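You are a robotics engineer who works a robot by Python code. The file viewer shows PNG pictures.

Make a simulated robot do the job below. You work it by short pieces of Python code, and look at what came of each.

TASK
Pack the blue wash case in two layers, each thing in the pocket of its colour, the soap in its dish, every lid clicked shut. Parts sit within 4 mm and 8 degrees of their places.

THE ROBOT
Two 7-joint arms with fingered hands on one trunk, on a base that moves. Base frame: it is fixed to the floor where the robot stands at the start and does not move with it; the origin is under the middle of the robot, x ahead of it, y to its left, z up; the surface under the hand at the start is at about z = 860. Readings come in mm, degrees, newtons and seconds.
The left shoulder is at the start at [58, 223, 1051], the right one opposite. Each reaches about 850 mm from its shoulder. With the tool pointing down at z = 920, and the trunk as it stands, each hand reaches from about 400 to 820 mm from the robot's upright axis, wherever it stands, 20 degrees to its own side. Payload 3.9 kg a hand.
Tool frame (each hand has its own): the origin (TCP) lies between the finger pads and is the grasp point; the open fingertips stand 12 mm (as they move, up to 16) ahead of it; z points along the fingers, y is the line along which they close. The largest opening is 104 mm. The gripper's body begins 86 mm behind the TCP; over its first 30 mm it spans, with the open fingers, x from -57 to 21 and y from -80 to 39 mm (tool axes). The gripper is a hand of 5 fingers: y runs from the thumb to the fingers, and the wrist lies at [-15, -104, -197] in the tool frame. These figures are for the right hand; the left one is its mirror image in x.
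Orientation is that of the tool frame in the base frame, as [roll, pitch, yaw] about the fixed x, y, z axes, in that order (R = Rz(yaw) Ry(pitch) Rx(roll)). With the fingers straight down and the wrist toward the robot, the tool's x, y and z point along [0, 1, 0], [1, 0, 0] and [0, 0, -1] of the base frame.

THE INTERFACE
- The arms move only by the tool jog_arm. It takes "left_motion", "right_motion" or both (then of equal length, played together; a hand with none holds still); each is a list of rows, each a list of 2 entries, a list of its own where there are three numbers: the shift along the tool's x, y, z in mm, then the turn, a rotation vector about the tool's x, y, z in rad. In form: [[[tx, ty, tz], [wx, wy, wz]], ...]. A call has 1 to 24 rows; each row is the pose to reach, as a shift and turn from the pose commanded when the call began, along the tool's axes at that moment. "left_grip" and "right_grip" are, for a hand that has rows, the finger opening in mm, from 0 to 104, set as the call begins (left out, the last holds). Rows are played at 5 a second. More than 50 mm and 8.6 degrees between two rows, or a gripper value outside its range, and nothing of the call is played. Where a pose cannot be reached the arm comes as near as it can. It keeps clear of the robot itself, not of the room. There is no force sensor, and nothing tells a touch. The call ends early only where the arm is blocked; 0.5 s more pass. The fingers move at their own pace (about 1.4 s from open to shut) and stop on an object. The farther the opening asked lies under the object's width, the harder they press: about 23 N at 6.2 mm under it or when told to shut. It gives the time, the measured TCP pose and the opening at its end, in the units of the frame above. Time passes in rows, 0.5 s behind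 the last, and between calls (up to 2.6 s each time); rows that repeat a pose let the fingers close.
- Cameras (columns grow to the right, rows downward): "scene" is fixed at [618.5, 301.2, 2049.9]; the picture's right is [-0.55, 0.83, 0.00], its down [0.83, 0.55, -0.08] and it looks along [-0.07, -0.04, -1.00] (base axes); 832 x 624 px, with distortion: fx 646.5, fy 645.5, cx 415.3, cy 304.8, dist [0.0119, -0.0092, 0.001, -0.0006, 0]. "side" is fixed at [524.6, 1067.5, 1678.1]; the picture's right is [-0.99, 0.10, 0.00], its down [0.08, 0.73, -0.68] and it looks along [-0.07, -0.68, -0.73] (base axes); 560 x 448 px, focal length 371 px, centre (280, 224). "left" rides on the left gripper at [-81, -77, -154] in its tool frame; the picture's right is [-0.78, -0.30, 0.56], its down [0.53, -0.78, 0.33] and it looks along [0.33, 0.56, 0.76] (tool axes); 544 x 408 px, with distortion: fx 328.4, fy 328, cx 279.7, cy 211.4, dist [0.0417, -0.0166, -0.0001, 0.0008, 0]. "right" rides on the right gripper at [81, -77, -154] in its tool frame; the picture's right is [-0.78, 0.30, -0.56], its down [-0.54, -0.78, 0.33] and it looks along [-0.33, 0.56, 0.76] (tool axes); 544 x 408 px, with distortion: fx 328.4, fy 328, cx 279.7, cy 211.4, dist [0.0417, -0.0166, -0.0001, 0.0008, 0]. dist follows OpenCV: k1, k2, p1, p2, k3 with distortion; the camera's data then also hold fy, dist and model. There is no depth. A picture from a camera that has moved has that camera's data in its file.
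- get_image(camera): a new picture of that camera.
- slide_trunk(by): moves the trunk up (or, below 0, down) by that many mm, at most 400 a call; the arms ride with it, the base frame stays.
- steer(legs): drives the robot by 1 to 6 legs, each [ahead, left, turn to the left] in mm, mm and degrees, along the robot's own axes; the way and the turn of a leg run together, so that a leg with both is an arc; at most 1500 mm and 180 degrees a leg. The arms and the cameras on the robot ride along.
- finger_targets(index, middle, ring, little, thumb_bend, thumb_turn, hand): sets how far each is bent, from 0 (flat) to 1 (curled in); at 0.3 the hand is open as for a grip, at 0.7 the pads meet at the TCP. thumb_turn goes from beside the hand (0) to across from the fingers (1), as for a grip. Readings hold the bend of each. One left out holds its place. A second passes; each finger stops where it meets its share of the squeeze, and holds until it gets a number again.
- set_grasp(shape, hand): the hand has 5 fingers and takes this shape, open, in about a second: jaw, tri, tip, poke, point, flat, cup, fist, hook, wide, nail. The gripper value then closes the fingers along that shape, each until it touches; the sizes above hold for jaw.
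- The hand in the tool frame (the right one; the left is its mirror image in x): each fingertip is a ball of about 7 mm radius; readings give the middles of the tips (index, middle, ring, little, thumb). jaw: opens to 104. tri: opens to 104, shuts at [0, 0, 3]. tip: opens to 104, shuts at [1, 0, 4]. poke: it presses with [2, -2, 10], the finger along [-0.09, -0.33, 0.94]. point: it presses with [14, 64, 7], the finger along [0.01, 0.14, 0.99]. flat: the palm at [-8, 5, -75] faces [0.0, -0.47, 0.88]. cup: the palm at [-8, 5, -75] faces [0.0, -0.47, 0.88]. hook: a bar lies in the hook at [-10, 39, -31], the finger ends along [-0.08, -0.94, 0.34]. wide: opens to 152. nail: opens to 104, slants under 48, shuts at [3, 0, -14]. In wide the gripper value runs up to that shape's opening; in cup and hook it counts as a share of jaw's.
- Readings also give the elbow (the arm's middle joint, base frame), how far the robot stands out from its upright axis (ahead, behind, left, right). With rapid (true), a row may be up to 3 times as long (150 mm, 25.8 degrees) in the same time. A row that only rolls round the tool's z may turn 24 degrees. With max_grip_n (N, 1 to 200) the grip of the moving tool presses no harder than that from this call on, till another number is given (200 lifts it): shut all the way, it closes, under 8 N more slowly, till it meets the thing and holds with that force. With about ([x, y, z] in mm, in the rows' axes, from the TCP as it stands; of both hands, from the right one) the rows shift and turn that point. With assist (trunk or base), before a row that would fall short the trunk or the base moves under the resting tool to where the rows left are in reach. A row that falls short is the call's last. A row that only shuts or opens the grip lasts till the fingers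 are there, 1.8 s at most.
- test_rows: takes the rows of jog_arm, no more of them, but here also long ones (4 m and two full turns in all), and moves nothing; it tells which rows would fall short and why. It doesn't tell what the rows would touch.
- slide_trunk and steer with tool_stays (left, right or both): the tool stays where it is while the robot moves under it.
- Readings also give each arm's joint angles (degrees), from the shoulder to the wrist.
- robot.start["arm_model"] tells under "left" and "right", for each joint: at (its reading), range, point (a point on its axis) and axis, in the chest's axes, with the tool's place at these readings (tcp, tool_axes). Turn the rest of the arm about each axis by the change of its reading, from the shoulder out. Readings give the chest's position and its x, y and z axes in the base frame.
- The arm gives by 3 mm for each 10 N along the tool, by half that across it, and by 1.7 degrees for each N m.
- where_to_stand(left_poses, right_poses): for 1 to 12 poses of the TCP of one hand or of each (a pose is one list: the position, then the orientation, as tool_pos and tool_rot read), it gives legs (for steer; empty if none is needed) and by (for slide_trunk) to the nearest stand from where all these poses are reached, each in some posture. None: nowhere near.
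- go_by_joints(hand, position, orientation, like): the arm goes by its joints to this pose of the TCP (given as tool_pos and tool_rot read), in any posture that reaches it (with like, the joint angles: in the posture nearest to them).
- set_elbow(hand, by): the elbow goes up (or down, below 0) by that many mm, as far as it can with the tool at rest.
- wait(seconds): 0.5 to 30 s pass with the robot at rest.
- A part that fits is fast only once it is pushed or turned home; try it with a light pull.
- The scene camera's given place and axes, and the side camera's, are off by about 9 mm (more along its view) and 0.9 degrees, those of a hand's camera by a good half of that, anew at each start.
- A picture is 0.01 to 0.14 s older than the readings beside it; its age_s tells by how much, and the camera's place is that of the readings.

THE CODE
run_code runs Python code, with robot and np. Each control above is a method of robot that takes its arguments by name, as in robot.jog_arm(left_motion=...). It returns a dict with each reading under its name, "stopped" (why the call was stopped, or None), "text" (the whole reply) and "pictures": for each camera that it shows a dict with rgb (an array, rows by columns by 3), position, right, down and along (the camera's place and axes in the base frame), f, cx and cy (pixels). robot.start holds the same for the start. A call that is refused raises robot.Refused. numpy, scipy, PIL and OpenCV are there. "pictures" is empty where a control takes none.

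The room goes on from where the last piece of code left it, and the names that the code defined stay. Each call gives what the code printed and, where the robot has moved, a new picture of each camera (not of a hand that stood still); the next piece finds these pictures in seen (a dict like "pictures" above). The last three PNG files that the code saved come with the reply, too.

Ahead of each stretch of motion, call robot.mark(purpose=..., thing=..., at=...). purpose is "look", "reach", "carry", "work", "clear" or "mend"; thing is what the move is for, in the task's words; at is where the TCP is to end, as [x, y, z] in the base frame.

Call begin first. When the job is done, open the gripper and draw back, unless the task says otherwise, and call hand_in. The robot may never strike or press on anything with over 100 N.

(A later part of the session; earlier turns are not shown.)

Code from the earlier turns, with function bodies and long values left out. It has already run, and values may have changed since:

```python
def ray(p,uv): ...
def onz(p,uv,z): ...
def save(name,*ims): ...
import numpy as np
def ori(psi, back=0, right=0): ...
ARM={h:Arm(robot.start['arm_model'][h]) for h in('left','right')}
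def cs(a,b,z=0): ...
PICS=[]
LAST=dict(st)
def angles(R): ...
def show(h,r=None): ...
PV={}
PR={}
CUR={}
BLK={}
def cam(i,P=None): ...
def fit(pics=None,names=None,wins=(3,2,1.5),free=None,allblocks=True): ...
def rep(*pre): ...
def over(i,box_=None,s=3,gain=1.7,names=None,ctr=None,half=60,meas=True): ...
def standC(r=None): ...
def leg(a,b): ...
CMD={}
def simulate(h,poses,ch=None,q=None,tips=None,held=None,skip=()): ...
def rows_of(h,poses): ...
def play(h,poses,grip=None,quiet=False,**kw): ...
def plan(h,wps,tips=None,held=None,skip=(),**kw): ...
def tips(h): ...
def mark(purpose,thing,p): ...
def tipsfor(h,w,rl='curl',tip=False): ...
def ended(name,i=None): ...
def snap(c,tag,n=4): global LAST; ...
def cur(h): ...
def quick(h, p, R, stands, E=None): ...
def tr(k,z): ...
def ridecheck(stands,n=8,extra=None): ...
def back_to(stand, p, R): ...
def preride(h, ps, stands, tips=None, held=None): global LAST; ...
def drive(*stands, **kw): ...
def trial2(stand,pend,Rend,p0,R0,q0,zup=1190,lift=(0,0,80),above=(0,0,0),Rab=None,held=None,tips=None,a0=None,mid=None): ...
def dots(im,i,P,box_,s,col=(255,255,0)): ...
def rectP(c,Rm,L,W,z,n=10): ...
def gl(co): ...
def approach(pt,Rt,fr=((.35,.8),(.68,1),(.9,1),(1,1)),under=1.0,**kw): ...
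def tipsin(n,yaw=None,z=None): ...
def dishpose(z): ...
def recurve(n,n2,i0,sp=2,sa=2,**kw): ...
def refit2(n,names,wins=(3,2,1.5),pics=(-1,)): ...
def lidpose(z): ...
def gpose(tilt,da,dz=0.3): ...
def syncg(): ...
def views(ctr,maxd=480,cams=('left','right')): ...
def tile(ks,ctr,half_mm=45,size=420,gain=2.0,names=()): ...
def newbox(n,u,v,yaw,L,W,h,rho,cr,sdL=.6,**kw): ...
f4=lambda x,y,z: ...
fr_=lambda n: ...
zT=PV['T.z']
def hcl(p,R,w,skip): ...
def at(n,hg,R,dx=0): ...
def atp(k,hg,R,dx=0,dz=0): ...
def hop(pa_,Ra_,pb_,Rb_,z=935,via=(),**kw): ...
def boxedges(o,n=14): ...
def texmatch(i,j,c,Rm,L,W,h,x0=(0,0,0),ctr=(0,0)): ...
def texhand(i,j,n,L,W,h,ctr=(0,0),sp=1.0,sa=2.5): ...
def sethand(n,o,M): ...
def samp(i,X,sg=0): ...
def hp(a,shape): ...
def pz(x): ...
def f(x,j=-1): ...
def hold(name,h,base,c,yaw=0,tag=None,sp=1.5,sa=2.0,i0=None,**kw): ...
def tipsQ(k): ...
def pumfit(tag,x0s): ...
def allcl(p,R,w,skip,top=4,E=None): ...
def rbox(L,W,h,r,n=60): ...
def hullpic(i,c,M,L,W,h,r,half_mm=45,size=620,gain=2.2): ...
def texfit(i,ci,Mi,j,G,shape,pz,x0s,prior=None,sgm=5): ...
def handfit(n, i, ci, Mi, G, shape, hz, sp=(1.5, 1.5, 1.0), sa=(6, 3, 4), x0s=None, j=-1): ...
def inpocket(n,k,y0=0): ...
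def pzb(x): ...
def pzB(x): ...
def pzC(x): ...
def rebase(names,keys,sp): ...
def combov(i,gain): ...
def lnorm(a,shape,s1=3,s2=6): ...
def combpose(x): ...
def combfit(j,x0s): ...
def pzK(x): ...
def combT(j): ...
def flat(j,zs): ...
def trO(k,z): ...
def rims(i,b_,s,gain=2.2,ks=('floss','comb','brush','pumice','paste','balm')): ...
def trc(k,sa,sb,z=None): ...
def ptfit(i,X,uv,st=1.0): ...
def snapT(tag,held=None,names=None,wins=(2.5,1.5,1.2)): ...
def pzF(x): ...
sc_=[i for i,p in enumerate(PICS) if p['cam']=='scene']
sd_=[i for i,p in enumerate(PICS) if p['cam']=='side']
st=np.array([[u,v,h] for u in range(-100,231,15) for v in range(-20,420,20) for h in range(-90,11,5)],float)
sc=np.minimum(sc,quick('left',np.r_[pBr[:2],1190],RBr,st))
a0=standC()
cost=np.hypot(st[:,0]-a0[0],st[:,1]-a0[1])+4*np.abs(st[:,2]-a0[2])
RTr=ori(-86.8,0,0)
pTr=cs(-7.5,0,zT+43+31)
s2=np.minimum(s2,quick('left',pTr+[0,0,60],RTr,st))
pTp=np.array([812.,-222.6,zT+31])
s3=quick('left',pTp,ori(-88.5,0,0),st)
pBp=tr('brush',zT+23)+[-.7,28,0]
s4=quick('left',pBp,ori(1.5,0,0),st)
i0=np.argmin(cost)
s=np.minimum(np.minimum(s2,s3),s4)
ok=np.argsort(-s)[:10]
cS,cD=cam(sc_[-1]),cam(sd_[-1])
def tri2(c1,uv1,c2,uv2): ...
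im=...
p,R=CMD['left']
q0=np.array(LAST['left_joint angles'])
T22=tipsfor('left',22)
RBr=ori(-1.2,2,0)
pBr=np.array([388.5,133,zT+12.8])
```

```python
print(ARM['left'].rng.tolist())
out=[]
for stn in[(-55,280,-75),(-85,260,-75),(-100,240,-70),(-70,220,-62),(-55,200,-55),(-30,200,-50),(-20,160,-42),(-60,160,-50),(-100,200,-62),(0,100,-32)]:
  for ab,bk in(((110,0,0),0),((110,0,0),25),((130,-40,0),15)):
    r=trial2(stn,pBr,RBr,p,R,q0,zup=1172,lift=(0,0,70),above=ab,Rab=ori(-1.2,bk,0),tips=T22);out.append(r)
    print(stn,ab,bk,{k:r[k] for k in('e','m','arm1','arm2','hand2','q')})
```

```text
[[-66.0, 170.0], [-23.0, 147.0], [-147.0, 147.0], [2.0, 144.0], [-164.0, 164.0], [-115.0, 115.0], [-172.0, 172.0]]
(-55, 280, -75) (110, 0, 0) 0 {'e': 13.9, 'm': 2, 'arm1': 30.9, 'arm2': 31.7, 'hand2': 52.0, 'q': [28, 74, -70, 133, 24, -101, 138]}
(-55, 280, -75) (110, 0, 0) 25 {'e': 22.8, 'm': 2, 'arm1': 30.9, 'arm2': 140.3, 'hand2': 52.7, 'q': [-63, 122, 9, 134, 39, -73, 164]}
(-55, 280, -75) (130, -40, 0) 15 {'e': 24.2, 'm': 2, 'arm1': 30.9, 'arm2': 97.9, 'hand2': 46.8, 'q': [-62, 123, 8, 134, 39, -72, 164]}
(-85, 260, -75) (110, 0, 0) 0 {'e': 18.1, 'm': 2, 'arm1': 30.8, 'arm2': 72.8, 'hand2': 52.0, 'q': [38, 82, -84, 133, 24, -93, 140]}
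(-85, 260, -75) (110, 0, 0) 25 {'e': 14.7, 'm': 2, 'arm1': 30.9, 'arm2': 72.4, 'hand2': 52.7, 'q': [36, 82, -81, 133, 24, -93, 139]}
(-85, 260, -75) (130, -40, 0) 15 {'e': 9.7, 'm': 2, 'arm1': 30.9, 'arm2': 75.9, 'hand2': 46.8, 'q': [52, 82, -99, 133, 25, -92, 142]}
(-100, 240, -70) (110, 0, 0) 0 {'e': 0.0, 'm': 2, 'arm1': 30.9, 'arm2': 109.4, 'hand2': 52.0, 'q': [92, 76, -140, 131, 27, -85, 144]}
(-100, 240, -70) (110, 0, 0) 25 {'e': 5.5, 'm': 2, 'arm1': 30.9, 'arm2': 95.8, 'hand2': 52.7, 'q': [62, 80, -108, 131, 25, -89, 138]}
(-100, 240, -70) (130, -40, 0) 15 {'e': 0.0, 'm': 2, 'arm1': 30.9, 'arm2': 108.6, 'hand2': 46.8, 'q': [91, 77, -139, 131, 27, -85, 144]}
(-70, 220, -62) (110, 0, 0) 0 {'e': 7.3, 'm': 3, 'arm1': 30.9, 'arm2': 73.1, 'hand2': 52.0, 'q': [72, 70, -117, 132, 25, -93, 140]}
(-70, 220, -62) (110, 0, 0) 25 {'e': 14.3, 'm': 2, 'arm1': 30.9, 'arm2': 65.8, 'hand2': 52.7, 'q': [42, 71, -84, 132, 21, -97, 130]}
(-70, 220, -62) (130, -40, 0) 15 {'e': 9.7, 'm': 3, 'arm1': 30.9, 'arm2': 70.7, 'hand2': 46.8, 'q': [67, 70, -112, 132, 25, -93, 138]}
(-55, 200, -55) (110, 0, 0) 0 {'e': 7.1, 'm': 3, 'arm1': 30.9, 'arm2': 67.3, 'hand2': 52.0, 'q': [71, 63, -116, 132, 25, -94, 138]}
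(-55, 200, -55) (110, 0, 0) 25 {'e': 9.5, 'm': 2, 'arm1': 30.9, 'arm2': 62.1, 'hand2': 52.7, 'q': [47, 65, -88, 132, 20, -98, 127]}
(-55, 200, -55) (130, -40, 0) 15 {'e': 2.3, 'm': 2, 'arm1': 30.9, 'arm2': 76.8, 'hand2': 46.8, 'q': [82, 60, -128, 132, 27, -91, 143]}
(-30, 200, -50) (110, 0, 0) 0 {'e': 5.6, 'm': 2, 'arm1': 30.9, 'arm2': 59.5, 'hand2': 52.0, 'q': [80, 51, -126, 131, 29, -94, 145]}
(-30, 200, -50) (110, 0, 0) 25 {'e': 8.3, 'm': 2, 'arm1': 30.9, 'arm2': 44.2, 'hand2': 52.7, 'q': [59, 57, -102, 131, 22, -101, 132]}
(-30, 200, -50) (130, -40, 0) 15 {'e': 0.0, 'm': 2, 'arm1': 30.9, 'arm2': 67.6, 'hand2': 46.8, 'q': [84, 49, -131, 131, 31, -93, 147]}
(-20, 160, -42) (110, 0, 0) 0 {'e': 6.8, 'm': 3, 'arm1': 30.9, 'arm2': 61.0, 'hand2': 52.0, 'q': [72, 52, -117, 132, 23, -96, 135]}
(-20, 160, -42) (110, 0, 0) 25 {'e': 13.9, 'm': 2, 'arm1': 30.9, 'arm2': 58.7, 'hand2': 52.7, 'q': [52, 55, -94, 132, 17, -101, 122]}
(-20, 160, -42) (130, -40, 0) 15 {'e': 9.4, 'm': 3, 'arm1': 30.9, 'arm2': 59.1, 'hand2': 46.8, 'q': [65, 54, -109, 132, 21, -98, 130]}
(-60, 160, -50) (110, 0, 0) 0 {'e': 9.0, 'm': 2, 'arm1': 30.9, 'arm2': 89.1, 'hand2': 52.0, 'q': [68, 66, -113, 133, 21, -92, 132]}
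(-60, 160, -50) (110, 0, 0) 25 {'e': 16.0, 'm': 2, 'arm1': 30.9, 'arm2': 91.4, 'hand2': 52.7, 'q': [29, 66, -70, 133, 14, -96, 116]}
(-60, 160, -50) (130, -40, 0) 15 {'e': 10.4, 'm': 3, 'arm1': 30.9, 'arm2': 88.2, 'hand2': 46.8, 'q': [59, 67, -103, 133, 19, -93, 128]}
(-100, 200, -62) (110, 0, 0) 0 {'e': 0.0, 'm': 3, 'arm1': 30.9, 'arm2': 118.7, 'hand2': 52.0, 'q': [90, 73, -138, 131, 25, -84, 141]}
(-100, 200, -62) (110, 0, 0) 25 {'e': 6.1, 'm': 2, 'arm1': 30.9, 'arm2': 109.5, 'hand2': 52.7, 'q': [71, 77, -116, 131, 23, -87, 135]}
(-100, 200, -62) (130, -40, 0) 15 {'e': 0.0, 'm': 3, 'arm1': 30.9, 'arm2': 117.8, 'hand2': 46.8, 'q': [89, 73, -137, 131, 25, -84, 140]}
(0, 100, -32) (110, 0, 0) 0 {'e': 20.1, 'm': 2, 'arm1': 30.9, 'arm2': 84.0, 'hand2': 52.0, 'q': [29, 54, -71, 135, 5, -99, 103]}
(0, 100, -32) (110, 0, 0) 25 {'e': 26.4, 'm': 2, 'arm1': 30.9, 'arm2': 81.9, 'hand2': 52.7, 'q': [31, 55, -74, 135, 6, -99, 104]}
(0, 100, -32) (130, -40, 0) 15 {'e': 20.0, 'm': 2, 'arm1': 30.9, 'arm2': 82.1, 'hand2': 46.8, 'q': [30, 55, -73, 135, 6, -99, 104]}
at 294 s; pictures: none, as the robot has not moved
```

```python
for stn in[(-140,240,-70),(-170,220,-70),(-140,200,-62),(-160,180,-62),(-120,200,-55),(-130,160,-52),(-100,170,-45),(-90,130,-38),(-130,260,-66),(-180,160,-66)]:
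  for ab,bk in(((110,0,0),0),((130,-30,0),10)):
    r=trial2(stn,pBr,RBr,p,R,q0,zup=1172,lift=(0,0,70),above=ab,Rab=ori(-1.2,bk,0),tips=T22)
    print(stn,round(np.hypot(stn[0]+476,stn[1]-519)),ab,{k:r[k] for k in('pb','e','m','arm2','hand2','q')})
```

```text
(-140, 240, -70) 437 (110, 0, 0) {'pb': [844.0, -16.0, 1172.0], 'e': 0.0, 'm': 5, 'arm2': 144.7, 'hand2': 52.0, 'q': [96, 81, -142, 126, 27, -79, 136]}
(-140, 240, -70) 437 (130, -30, 0) {'pb': [861.0, -47.0, 1172.0], 'e': 0.0, 'm': 6, 'arm2': 144.5, 'hand2': 44.7, 'q': [96, 81, -141, 126, 27, -80, 136]}
(-170, 220, -70) 428 (110, 0, 0) {'pb': [875.0, 2.0, 1172.0], 'e': 0.0, 'm': 2, 'arm2': 165.5, 'hand2': 52.0, 'q': [101, 89, -145, 124, 25, -75, 129]}
(-170, 220, -70) 428 (130, -30, 0) {'pb': [893.0, -30.0, 1172.0], 'e': 0.0, 'm': 3, 'arm2': 165.5, 'hand2': 44.7, 'q': [100, 89, -144, 124, 25, -75, 129]}
(-140, 200, -62) 463 (110, 0, 0) {'pb': [824.0, -63.0, 1172.0], 'e': 0.0, 'm': 8, 'arm2': 157.2, 'hand2': 52.0, 'q': [94, 77, -139, 125, 26, -78, 134]}
(-140, 200, -62) 463 (130, -30, 0) {'pb': [838.0, -96.0, 1172.0], 'e': 0.0, 'm': 9, 'arm2': 157.0, 'hand2': 44.7, 'q': [93, 77, -138, 125, 26, -78, 133]}
(-160, 180, -62) 463 (110, 0, 0) {'pb': [848.0, -47.0, 1172.0], 'e': 0.0, 'm': 5, 'arm2': 165.5, 'hand2': 52.0, 'q': [97, 82, -142, 124, 24, -74, 129]}
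(-160, 180, -62) 463 (130, -30, 0) {'pb': [861.0, -81.0, 1172.0], 'e': 0.0, 'm': 6, 'arm2': 165.5, 'hand2': 44.7, 'q': [96, 83, -141, 124, 24, -74, 129]}
(-120, 200, -55) 478 (110, 0, 0) {'pb': [776.0, -129.0, 1172.0], 'e': 0.0, 'm': 10, 'arm2': 144.7, 'hand2': 52.0, 'q': [90, 65, -134, 124, 29, -80, 135]}
(-120, 200, -55) 478 (130, -30, 0) {'pb': [785.0, -164.0, 1172.0], 'e': 0.0, 'm': 11, 'arm2': 144.1, 'hand2': 44.7, 'q': [90, 65, -134, 124, 29, -80, 135]}
(-130, 160, -52) 499 (110, 0, 0) {'pb': [786.0, -125.0, 1172.0], 'e': 0.0, 'm': 10, 'arm2': 165.6, 'hand2': 52.0, 'q': [92, 69, -136, 125, 25, -76, 131]}
(-130, 160, -52) 499 (130, -30, 0) {'pb': [793.0, -160.0, 1172.0], 'e': 0.0, 'm': 10, 'arm2': 165.6, 'hand2': 44.7, 'q': [91, 69, -135, 125, 25, -76, 131]}
(-100, 170, -45) 513 (110, 0, 0) {'pb': [719.0, -186.0, 1172.0], 'e': 0.0, 'm': 11, 'arm2': 147.4, 'hand2': 52.0, 'q': [90, 55, -134, 123, 29, -79, 134]}
(-100, 170, -45) 513 (130, -30, 0) {'pb': [721.0, -222.0, 1172.0], 'e': 0.0, 'm': 11, 'arm2': 146.5, 'hand2': 44.7, 'q': [89, 56, -133, 123, 29, -80, 134]}
(-90, 130, -38) 548 (110, 0, 0) {'pb': [691.0, -207.0, 1172.0], 'e': 0.0, 'm': 10, 'arm2': 160.0, 'hand2': 52.0, 'q': [90, 54, -133, 124, 26, -78, 131]}
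(-90, 130, -38) 548 (130, -30, 0) {'pb': [689.0, -243.0, 1172.0], 'e': 0.0, 'm': 10, 'arm2': 159.9, 'hand2': 44.7, 'q': [89, 54, -133, 124, 26, -78, 131]}
(-130, 260, -66) 432 (110, 0, 0) {'pb': [818.0, -78.0, 1172.0], 'e': 0.0, 'm': 11, 'arm2': 135.9, 'hand2': 52.0, 'q': [92, 71, -136, 123, 32, -81, 138]}
(-130, 260, -66) 432 (130, -30, 0) {'pb': [834.0, -110.0, 1172.0], 'e': 0.0, 'm': 12, 'arm2': 135.3, 'hand2': 44.7, 'q': [91, 71, -135, 123, 32, -81, 138]}
(-180, 160, -66) 465 (110, 0, 0) {'pb': [882.0, 14.0, 1172.0], 'e': 0.0, 'm': 3, 'arm2': 165.1, 'hand2': 52.0, 'q': [101, 97, -144, 125, 21, -71, 120]}
(-180, 160, -66) 465 (130, -30, 0) {'pb': [898.0, -19.0, 1172.0], 'e': 0.0, 'm': 2, 'arm2': 165.1, 'hand2': 44.7, 'q': [102, 97, -145, 125, 21, -71, 120]}
at 294 s; pictures: none, as the robot has not moved
```

```python
STB=(-100,170,-45);paB=np.array([pBr[0]+110,pBr[1],1175.]);RaB=ori(-1.2,2,0)
pb,Rb=back_to(STB,paB,RaB);print(pb,angles(Rb))
ps=plan('left',[(p+[0,0,60],R),(pb,Rb)],skip=('table','tray','flossT','pumiceT'),blend=30,v=45)
q=preride('left',ps,[STB]);print(q.round())
print(robot.test_rows(left_motion=rows_of('left',ps))['text'][:200])
a0=standC();print(a0,leg(a0,np.array(STB,float)))
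```

```text
[ 718.61 -186.29 1175.  ] [-30.55   2.     0.  ]
rows 13 ikerr 0.0 margin 24 arm (30.9, 'wallB', 0) hand (23.7, 'combT', 0) held (999, '', 0) other 336 qend [ 129   68 -117  114   68  -91   85]
ride [(35.9, 'board', 45, np.float64(0.62))]
[ 129.   68. -117.  114.   68.  -91.   85.]
every row is in reach
left fingertips at the last pose, as now bent (base frame): [[765.0, 4.0, 1173.0], [769.0, 21.0, 1173.0], [742.0, 45.0, 1241.0], [742.0, 57.0, 1246.0], [715.0, 26.0, 1172.0]]
[215.08 139.34 -74.35] [-187.59268941522558, -259.31700520463926, 29.35239965840863]
at 294 s; pictures: scene, side
```

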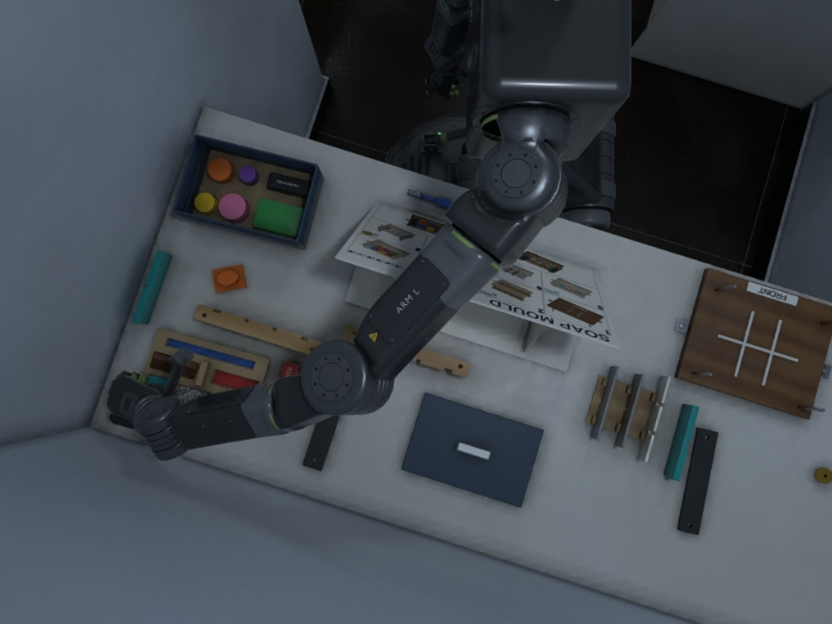

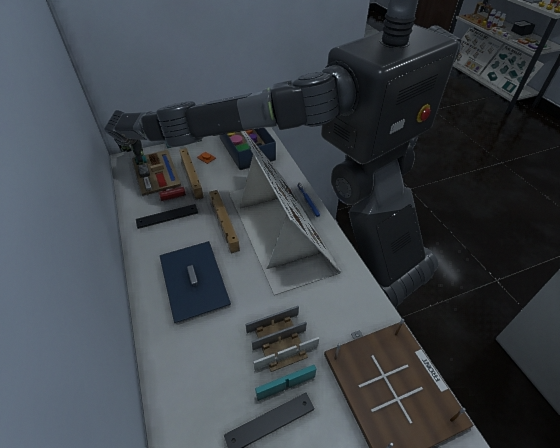

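```python
mark('reach','toothbrush',pBr)
play('left',ps)
snap('left','up');ridecheck([STB]);iU=len(PICS)-1
fit(pics=[-1],names=['tray','Qpaste','Qpaste_r','Qbrush','Qbrush_r','tealR','case','blk1'],wins=(3,2,1.5),free=lambda k:k.startswith('pic'),allblocks=False)
save('s1.png',over(-1,None,3,gain=2))
```

```text
left p [ 718.3 -184.8 1174.8] ang [-30.4   2.    0.1] w 38.5 q [ 126   68 -113  114   67  -93   85] elb [ 754.  157. 1336.] clr (109.6, 'board', 2)
   lag [-0.33  1.44 -0.2 ] [ 0.09 -0.05  0.15]
ride [(37.6, 'board', 45, np.float64(0.62))]
at 298 s; pictures: scene, left, side, s1.png
```

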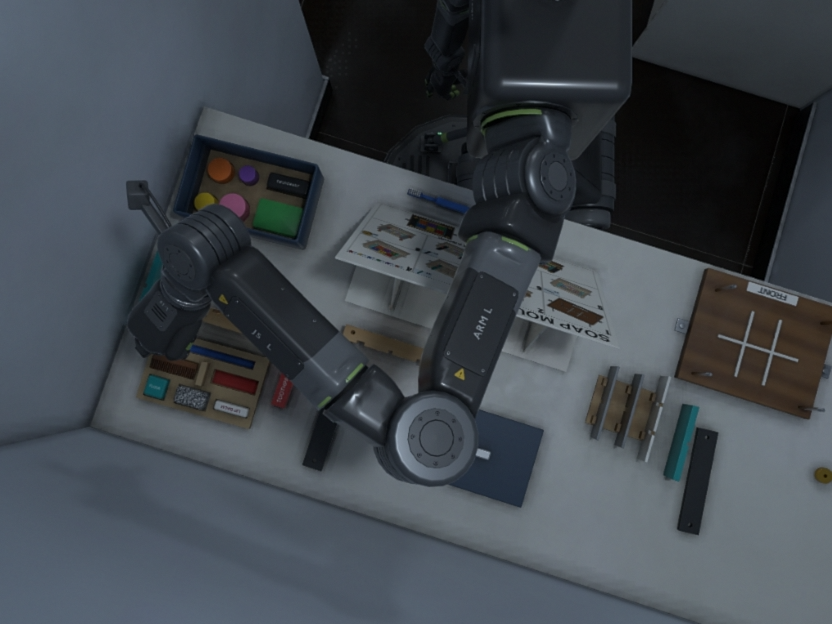

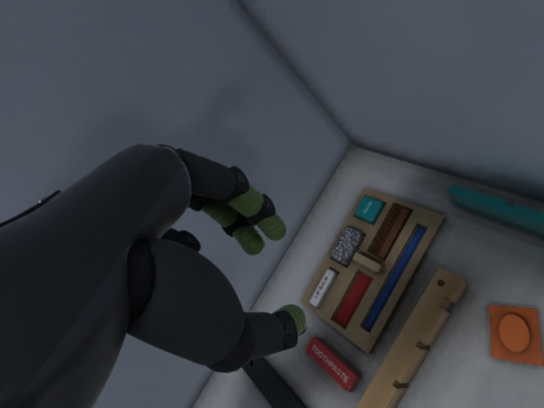

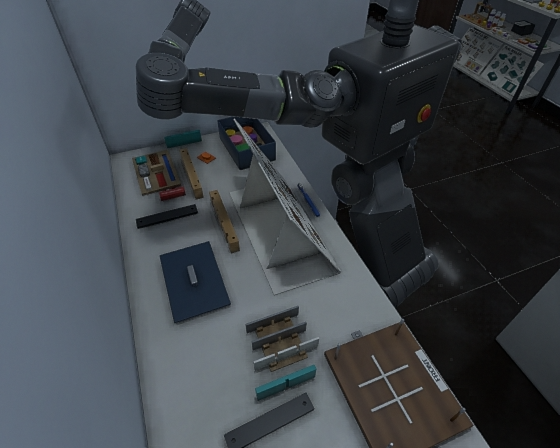

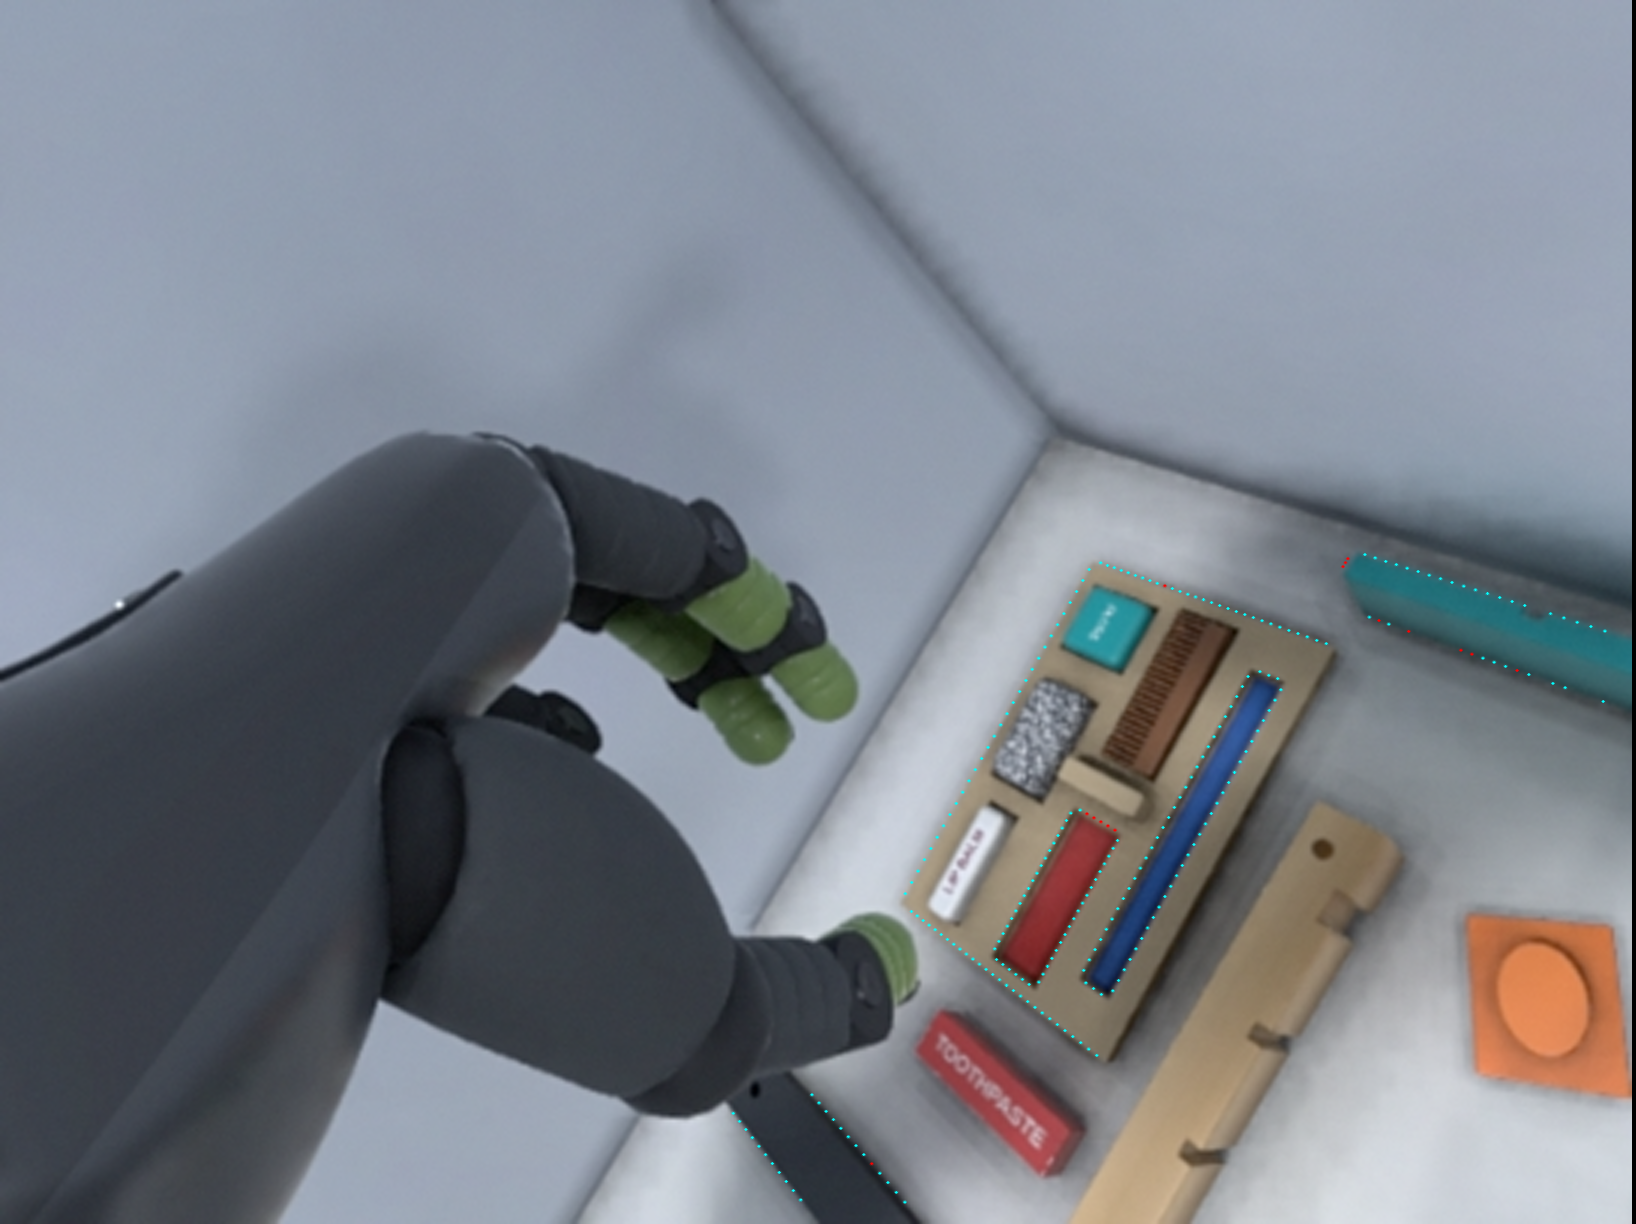

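```python
for k in('comb','floss','balm','pumice'):
    ended('Q'+k);ended('Q'+k+'_r')
print([n for n in CUR if CUR[n].get('t',(0,1e9))[1]>len(PICS)])
drive(STB);show('left');print(cur('left')[0],angles(cur('left')[1]));rep(f'pic{len(PICS)-1}')
save('s1.png',over(-1,None,2.5,gain=1.6))
```

```text
['clid', 'blk1', 'blk2', 'paste', 'tray', 'case', 'Ppi', 'Po', 'Ppi_r', 'Po_r', 'bar1', 'bar2', 'tealR', 'Qbrush', 'Qbrush_r', 'Qpaste', 'Qpaste_r', 'yS', 'puS', 'piC', 'oS', 'gCH', 'gS', 'bh']
now [-100.8  169.6  -45.2]
left p [ 497.3  129.2 1178.8] ang [-1.4  2.1  0.4] w 38.5 q [ 126   68 -113  114   67  -93   85] elb [ 359.  445. 1336.] clr (181.0, 'chest', 0)
[ 496.98  129.37 1178.44] [-1.45  1.89  0.46]
pic150.0=0.03(0.40) 1=-0.03(0.36) 2=0.20(0.33) 3=0.15(0.03) 4=-0.06(0.03) 5=-0.17(0.03)
at 301 s; pictures: scene, right, left, side, s1.png
```

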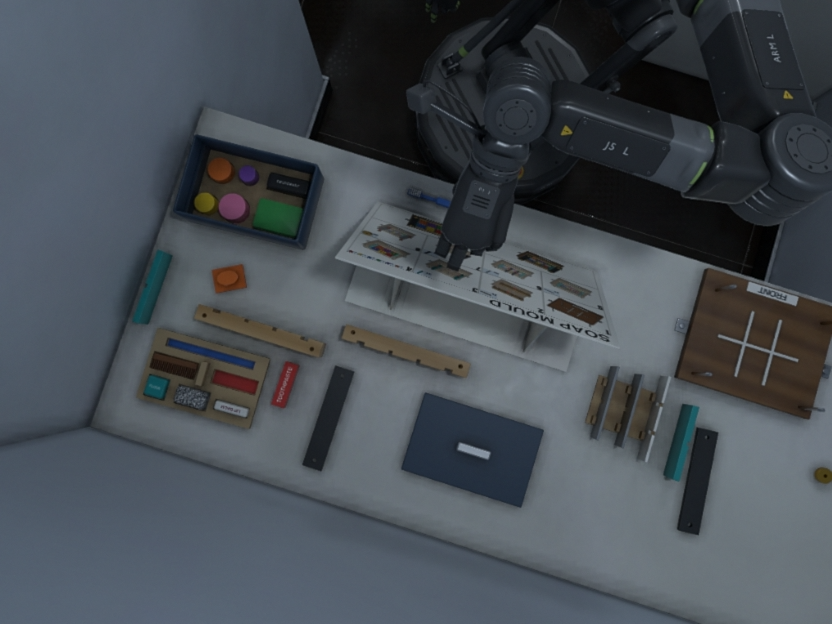

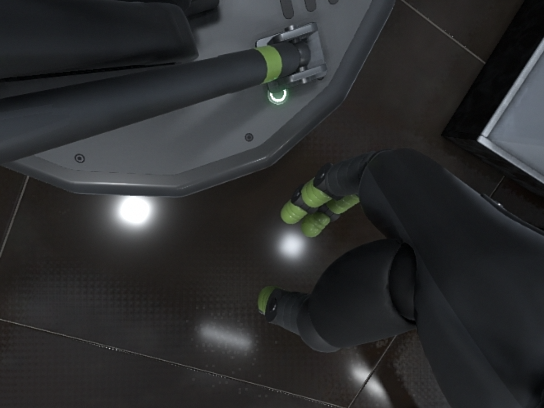

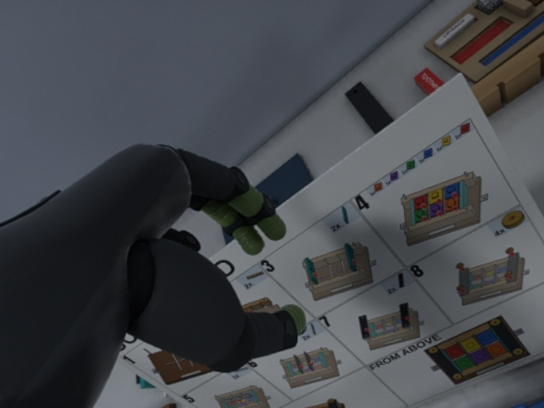

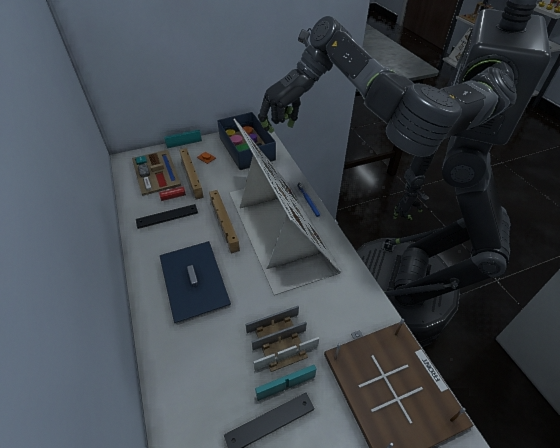

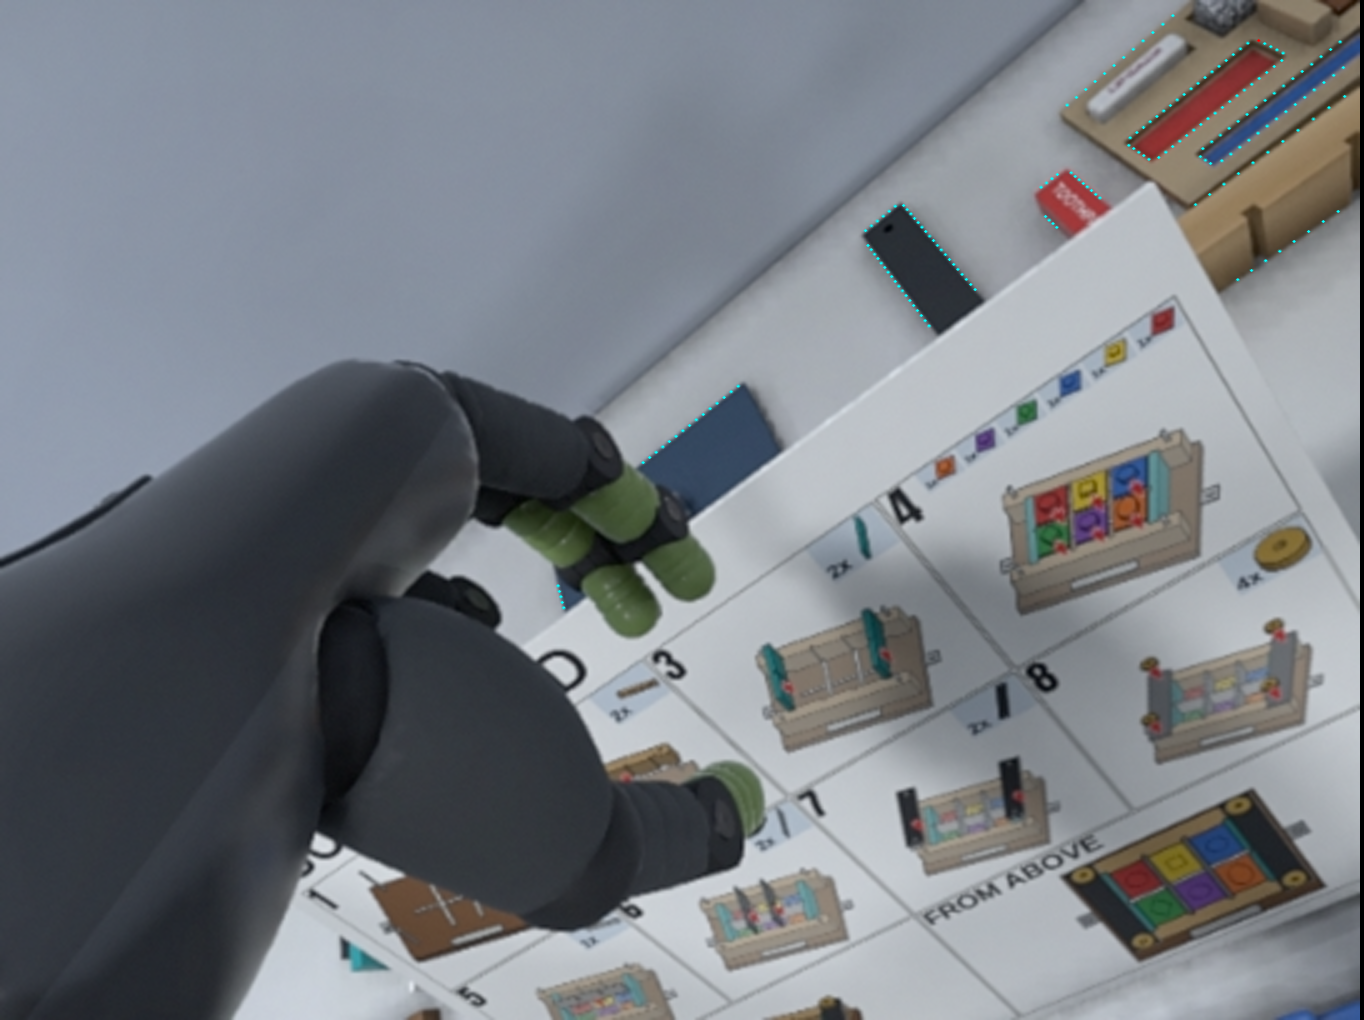

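```python
for n in('Ppi','Po','Ppi_r','Po_r','piC','gCH'):ended(n,150)
for b in [b for b in BLK if b[0]==150 and b[1] in('Ppi','Po','Ppi_r','Po_r','piC')]:BLK.pop(b)
ps=plan('left',[(pBr+[-2,0,130],RBr),(pBr+[-2,0,30],RBr)],tips=T22,skip=('table',),blend=45,v=42)
r=simulate('left',ps,tips=T22,skip=('table',))
for (p_,R_),x_ in zip(ps,r): print(p_.round(),angles(R_).round(),x_['arm'][:2],x_['hand'],round(x_['m']),x_['q'].round())
print(robot.test_rows(left_motion=rows_of('left',ps+[(pBr,RBr)]))['text'][:400])
```

```text
rows 11 ikerr 0.0 margin 10 arm (154.0, 'board', 10) hand (18.3, 'board', 10) held (999, '', 0) other 336 qend [  92   59 -130  127   32  -82  131]
[ 490.  130. 1168.] [-1.  2.  0.] (181.5, 'chest') (63.5, 'board', 15) 23 [ 125.   68. -113.  115.   67.  -92.   86.]
[ 477.  130. 1147.] [-1.  2.  0.] (182.4, 'chest') (61.8, 'board', 15) 23 [ 124.   69. -114.  119.   65.  -92.   90.]
[ 457.  131. 1115.] [-1.  2.  0.] (183.2, 'chest') (63.2, 'board', 15) 20 [ 121.   70. -116.  124.   61.  -91.   96.]
[ 437.  131. 1083.] [-1.  2.  0.] (183.0, 'chest') (64.7, 'board', 15) 16 [ 117.   69. -119.  128.   58.  -90.  102.]
[ 417.  132. 1051.] [-1.  2.  0.] (181.9, 'chest') (66.1, 'board', 15) 12 [ 113.   68. -121.  132.   53.  -90.  109.]
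[ 399.  133. 1018.] [-1.  2.  0.] (180.0, 'chest') (65.5, 'board', 15) 10 [ 109.   66. -123.  134.   48.  -89.  116.]
[389. 133. 984.] [-1.  2.  0.] (177.6, 'chest') (56.8, 'board', 15) 10 [ 104.   64. -126.  134.   43.  -88.  122.]
[386. 133. 946.] [-1.  2.  0.] (168.8, 'board') (40.0, 'board', 15) 13 [  98.   62. -128.  131.   37.  -85.  126.]
[386. 133. 923.] [-1.  2.  0.] (160.7, 'board') (28.4, 'board', 15) 15 [  95.   60. -129.  129.   34.  -84.  128.]
[386. 133. 910.] [-1.  2.  0.] (156.4, 'board') (21.9, 'board', 15) 16 [  93.   59. -130.  128.   32.  -83.  130.]
[386. 133. 903.] [-1.  2.  0.] (154.0, 'board') (18.3, 'board', 15) 17 [  92.   59. -130.  127.   32.  -82.  131.]
every row is in reach
left fingertips at the last pose, as now bent (base frame): [[365.0, 233.0, 868.0], [360.0, 251.0, 868.0], [322.0, 257.0, 927.0], [318.0, 268.0, 933.0], [311.0, 228.0, 867.0]]
at 301 s; pictures: scene, side
```

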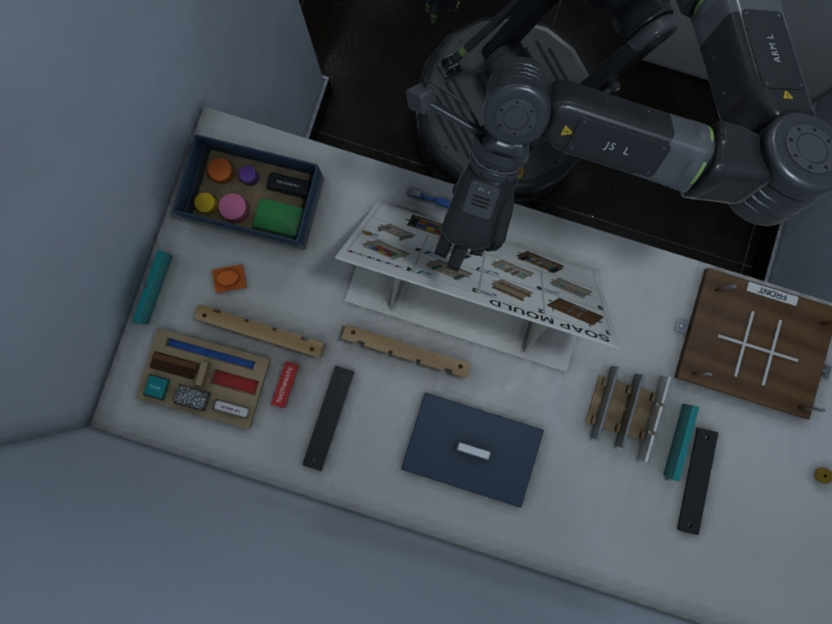

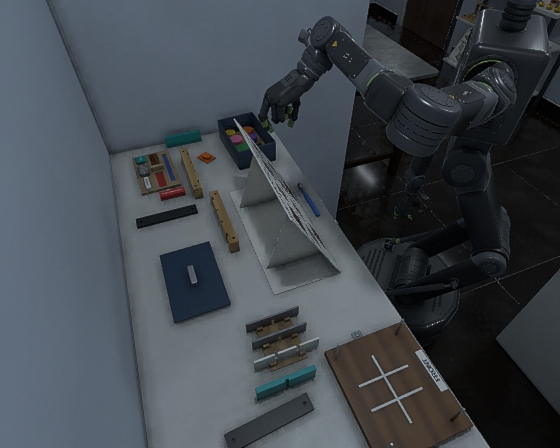

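```python
play('left',ps,grip=20,max_grip_n=12)
snap('left','brush_pre');tips('left')
PR['bh.L']=(PV['bh.L'],1.5)
fit(pics=[-1],names=['bh','case'],wins=(4,2.5,1.5));rep('bh',f'pic{len(PICS)-1}');tipsin('bh')
save('s1.png',over(-1,None,3,gain=1.7))
```

```text
left p [387.1 133.9 900.3] ang [-1.3  2.4 -0.3] w 18.2 q [  86   61 -123  127   29  -85  127] elb [ 384.  393. 1239.] clr (147.1, 'board', 23)
   lag [ 0.6   0.89 -2.68] [-0.31 -0.39 -0.1 ]
left bend [0.62, 0.62, 0.95, 0.96, 0.64, 1.0] tips [[-8.5, 17.1, 3.6], [9.1, 16.7, 3.8], [24.9, -7.5, -55.2], [36.8, -7.4, -62.0], [-0.2, -17.9, 2.3]] w 18.2
bh.u=389.51(0.12) v=132.81(1.42) yaw=-1.28(0.12) L=11.43(0.16) W=102.97(2.81) h=9.85(0.54)
pic151.0=0.35(0.42) 1=0.53(0.34) 2=-0.03(0.44) 3=0.06(0.07) 4=-0.04(0.08) 5=0.00(0.08)
tips [[15.0, -7.3, 38.8], [14.5, 10.3, 38.5], [-20.1, 0.9, 38.7]] [-1.23  2.3  -0.28]
at 304 s; pictures: scene, left, side, s1.png
```

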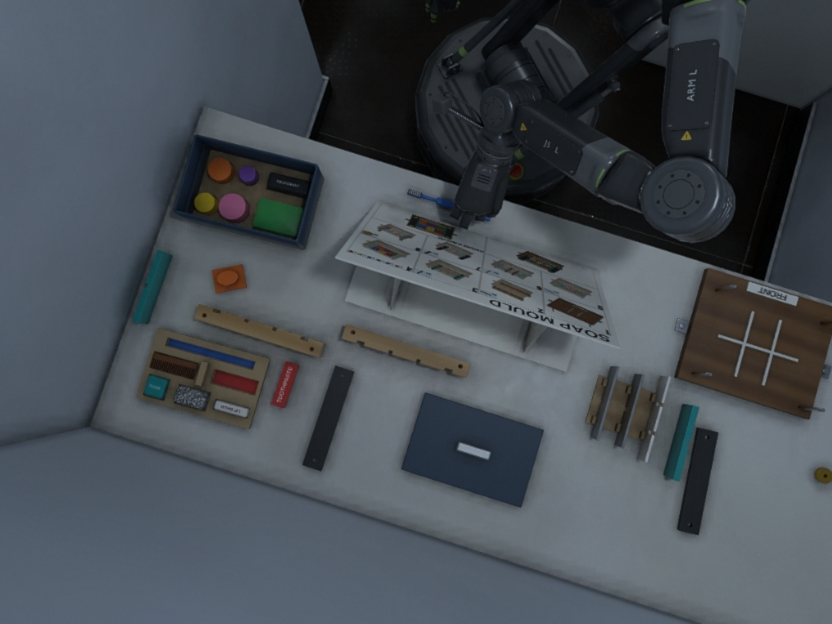

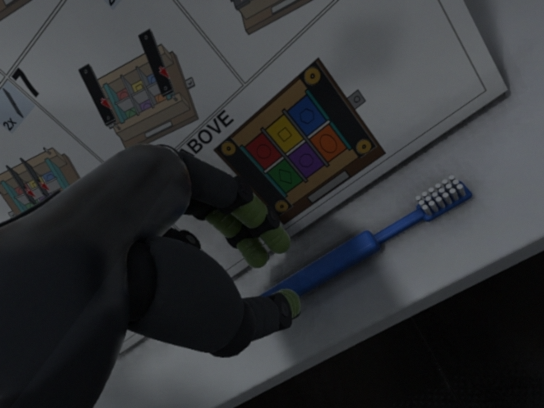

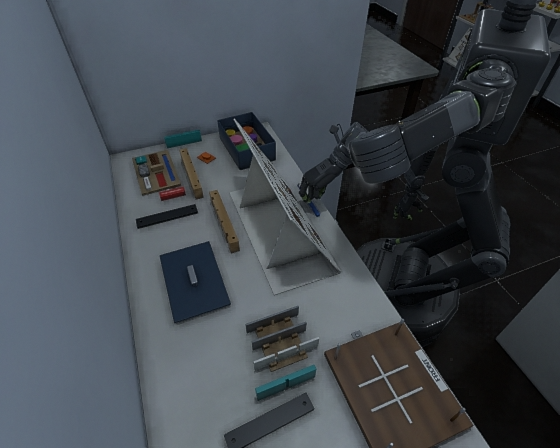

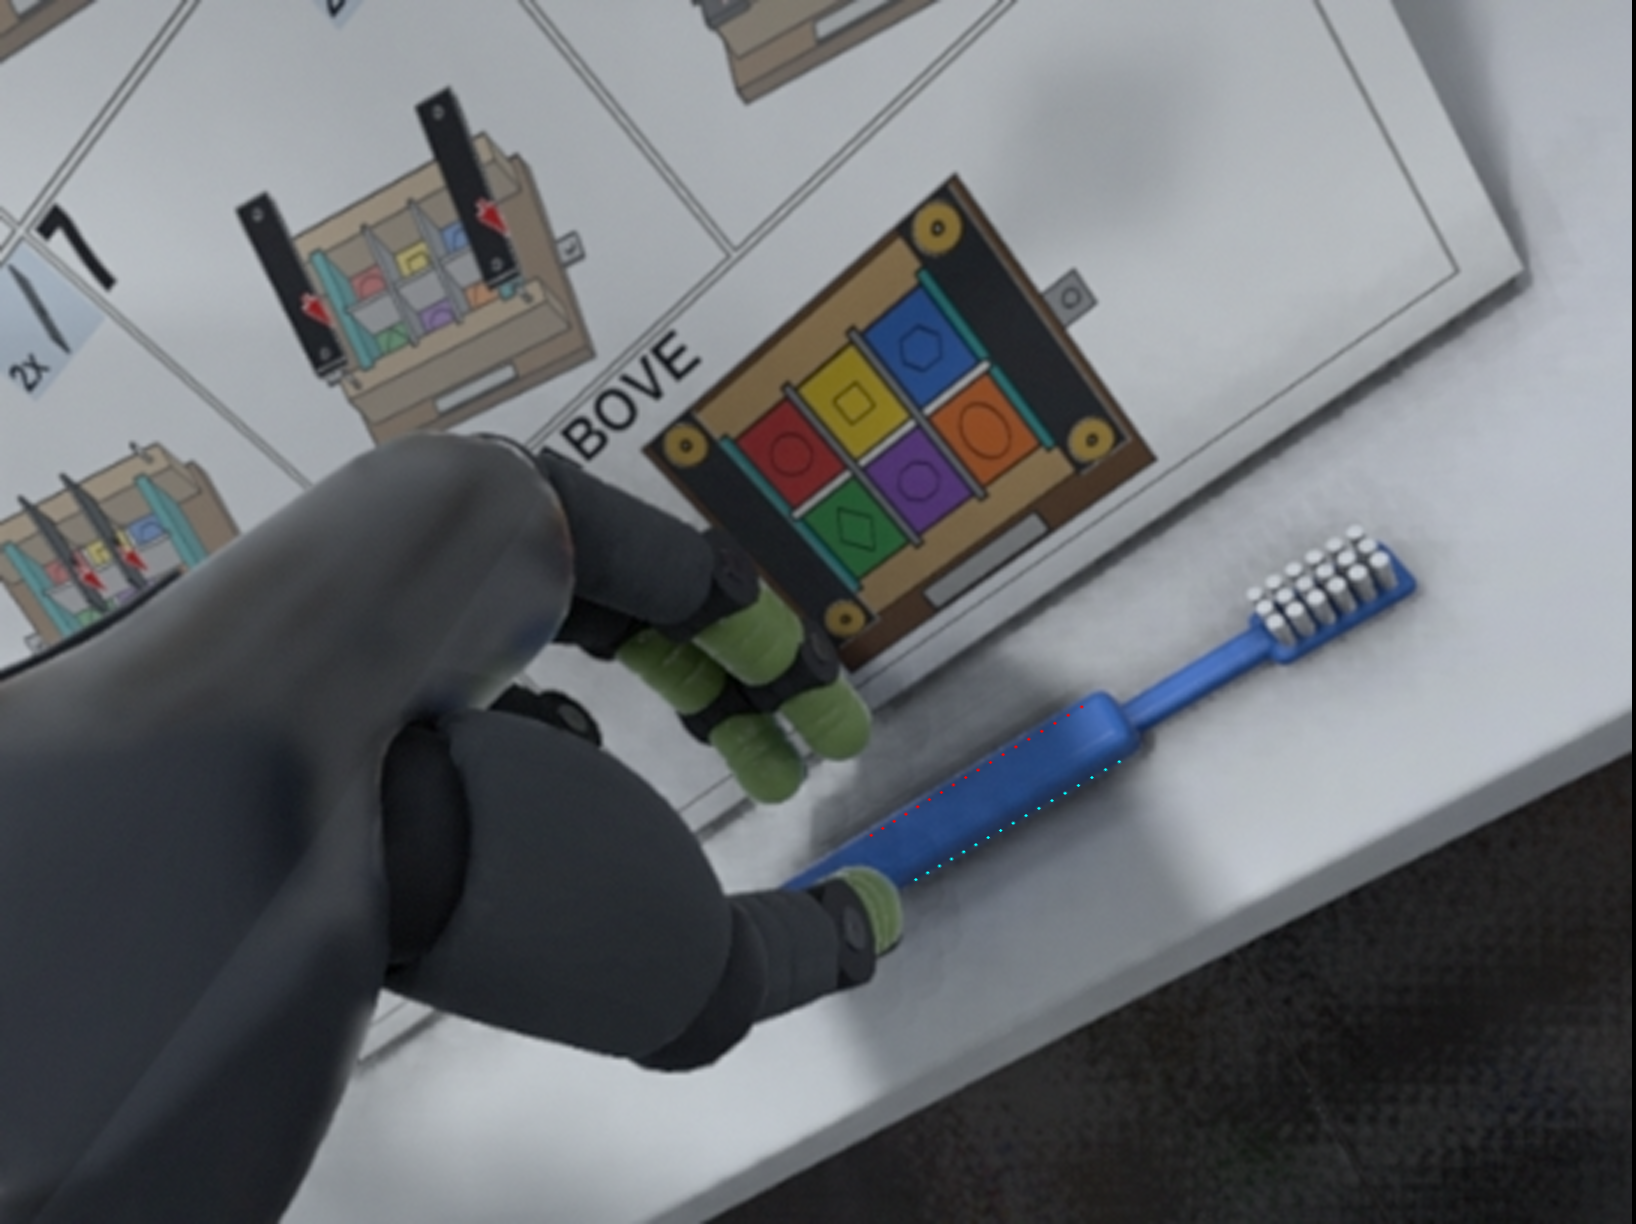

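```python
for b in [b for b in BLK if b[1]=='bh']:BLK.pop(b)
CUR['bh']['rho']=3;CUR['bh']['pol']=(-1,-.3,.8);PR['bh.h']=(10,3);PV['bh.L']=12;PV['bh.u']=389.8
CUR['bh']['pol']=(1,.3,-.8);CUR['bh'].pop('pol')
fit(pics=[4,6,151,sd_[0],sc_[0]],names=['bh'],wins=(2.5,1.5,1.5));rep('bh','pic4','pic151')
c_=cam(151)
print('board foot',onz(c_,(np.array([[1523,275],[1200,480],[700,835]])+.5)/3-.5,zT+2.5).round(1))
print('head',onz(c_,(np.array([[1416,582],[1388,541],[1283,660]])+.5)/3-.5,zT+3).round(1),'shoulder',onz(c_,(np.array([[1122,712]])+.5)/3-.5,zT+7).round(1))
save('s1.png',over(151,(250,165,490,315),5,gain=1.9),*tile([4],[PV['bh.u'],PV['bh.v']-25,zT+5],half_mm=85,size=700,names=['bh']))
```

```text
bh.u=390.00(0.15) v=132.92(1.44) yaw=-1.31(0.14) L=12.26(0.16) W=103.01(2.81) h=11.60(0.42)
pic4.0=-0.32(0.37) 1=0.06(0.36) 2=-0.31(0.37) 3=0.00(0.04) 4=0.07(0.04) 5=0.08(0.04)
pic151.0=0.23(0.42) 1=0.37(0.34) 2=-0.06(0.44) 3=0.04(0.07) 4=-0.03(0.08) 5=-0.00(0.08)
board foot [[423.8 -22.4 862.7]
 [427.1  42.6 862.7]
 [424.9 189.  862.7]]
head [[382.7  25.7 863.2]
 [392.2  24.5 863.2]
 [383.   51.  863.2]] shoulder [[389.2  80.5 867.2]]
at 304 s; pictures: s1.png
```

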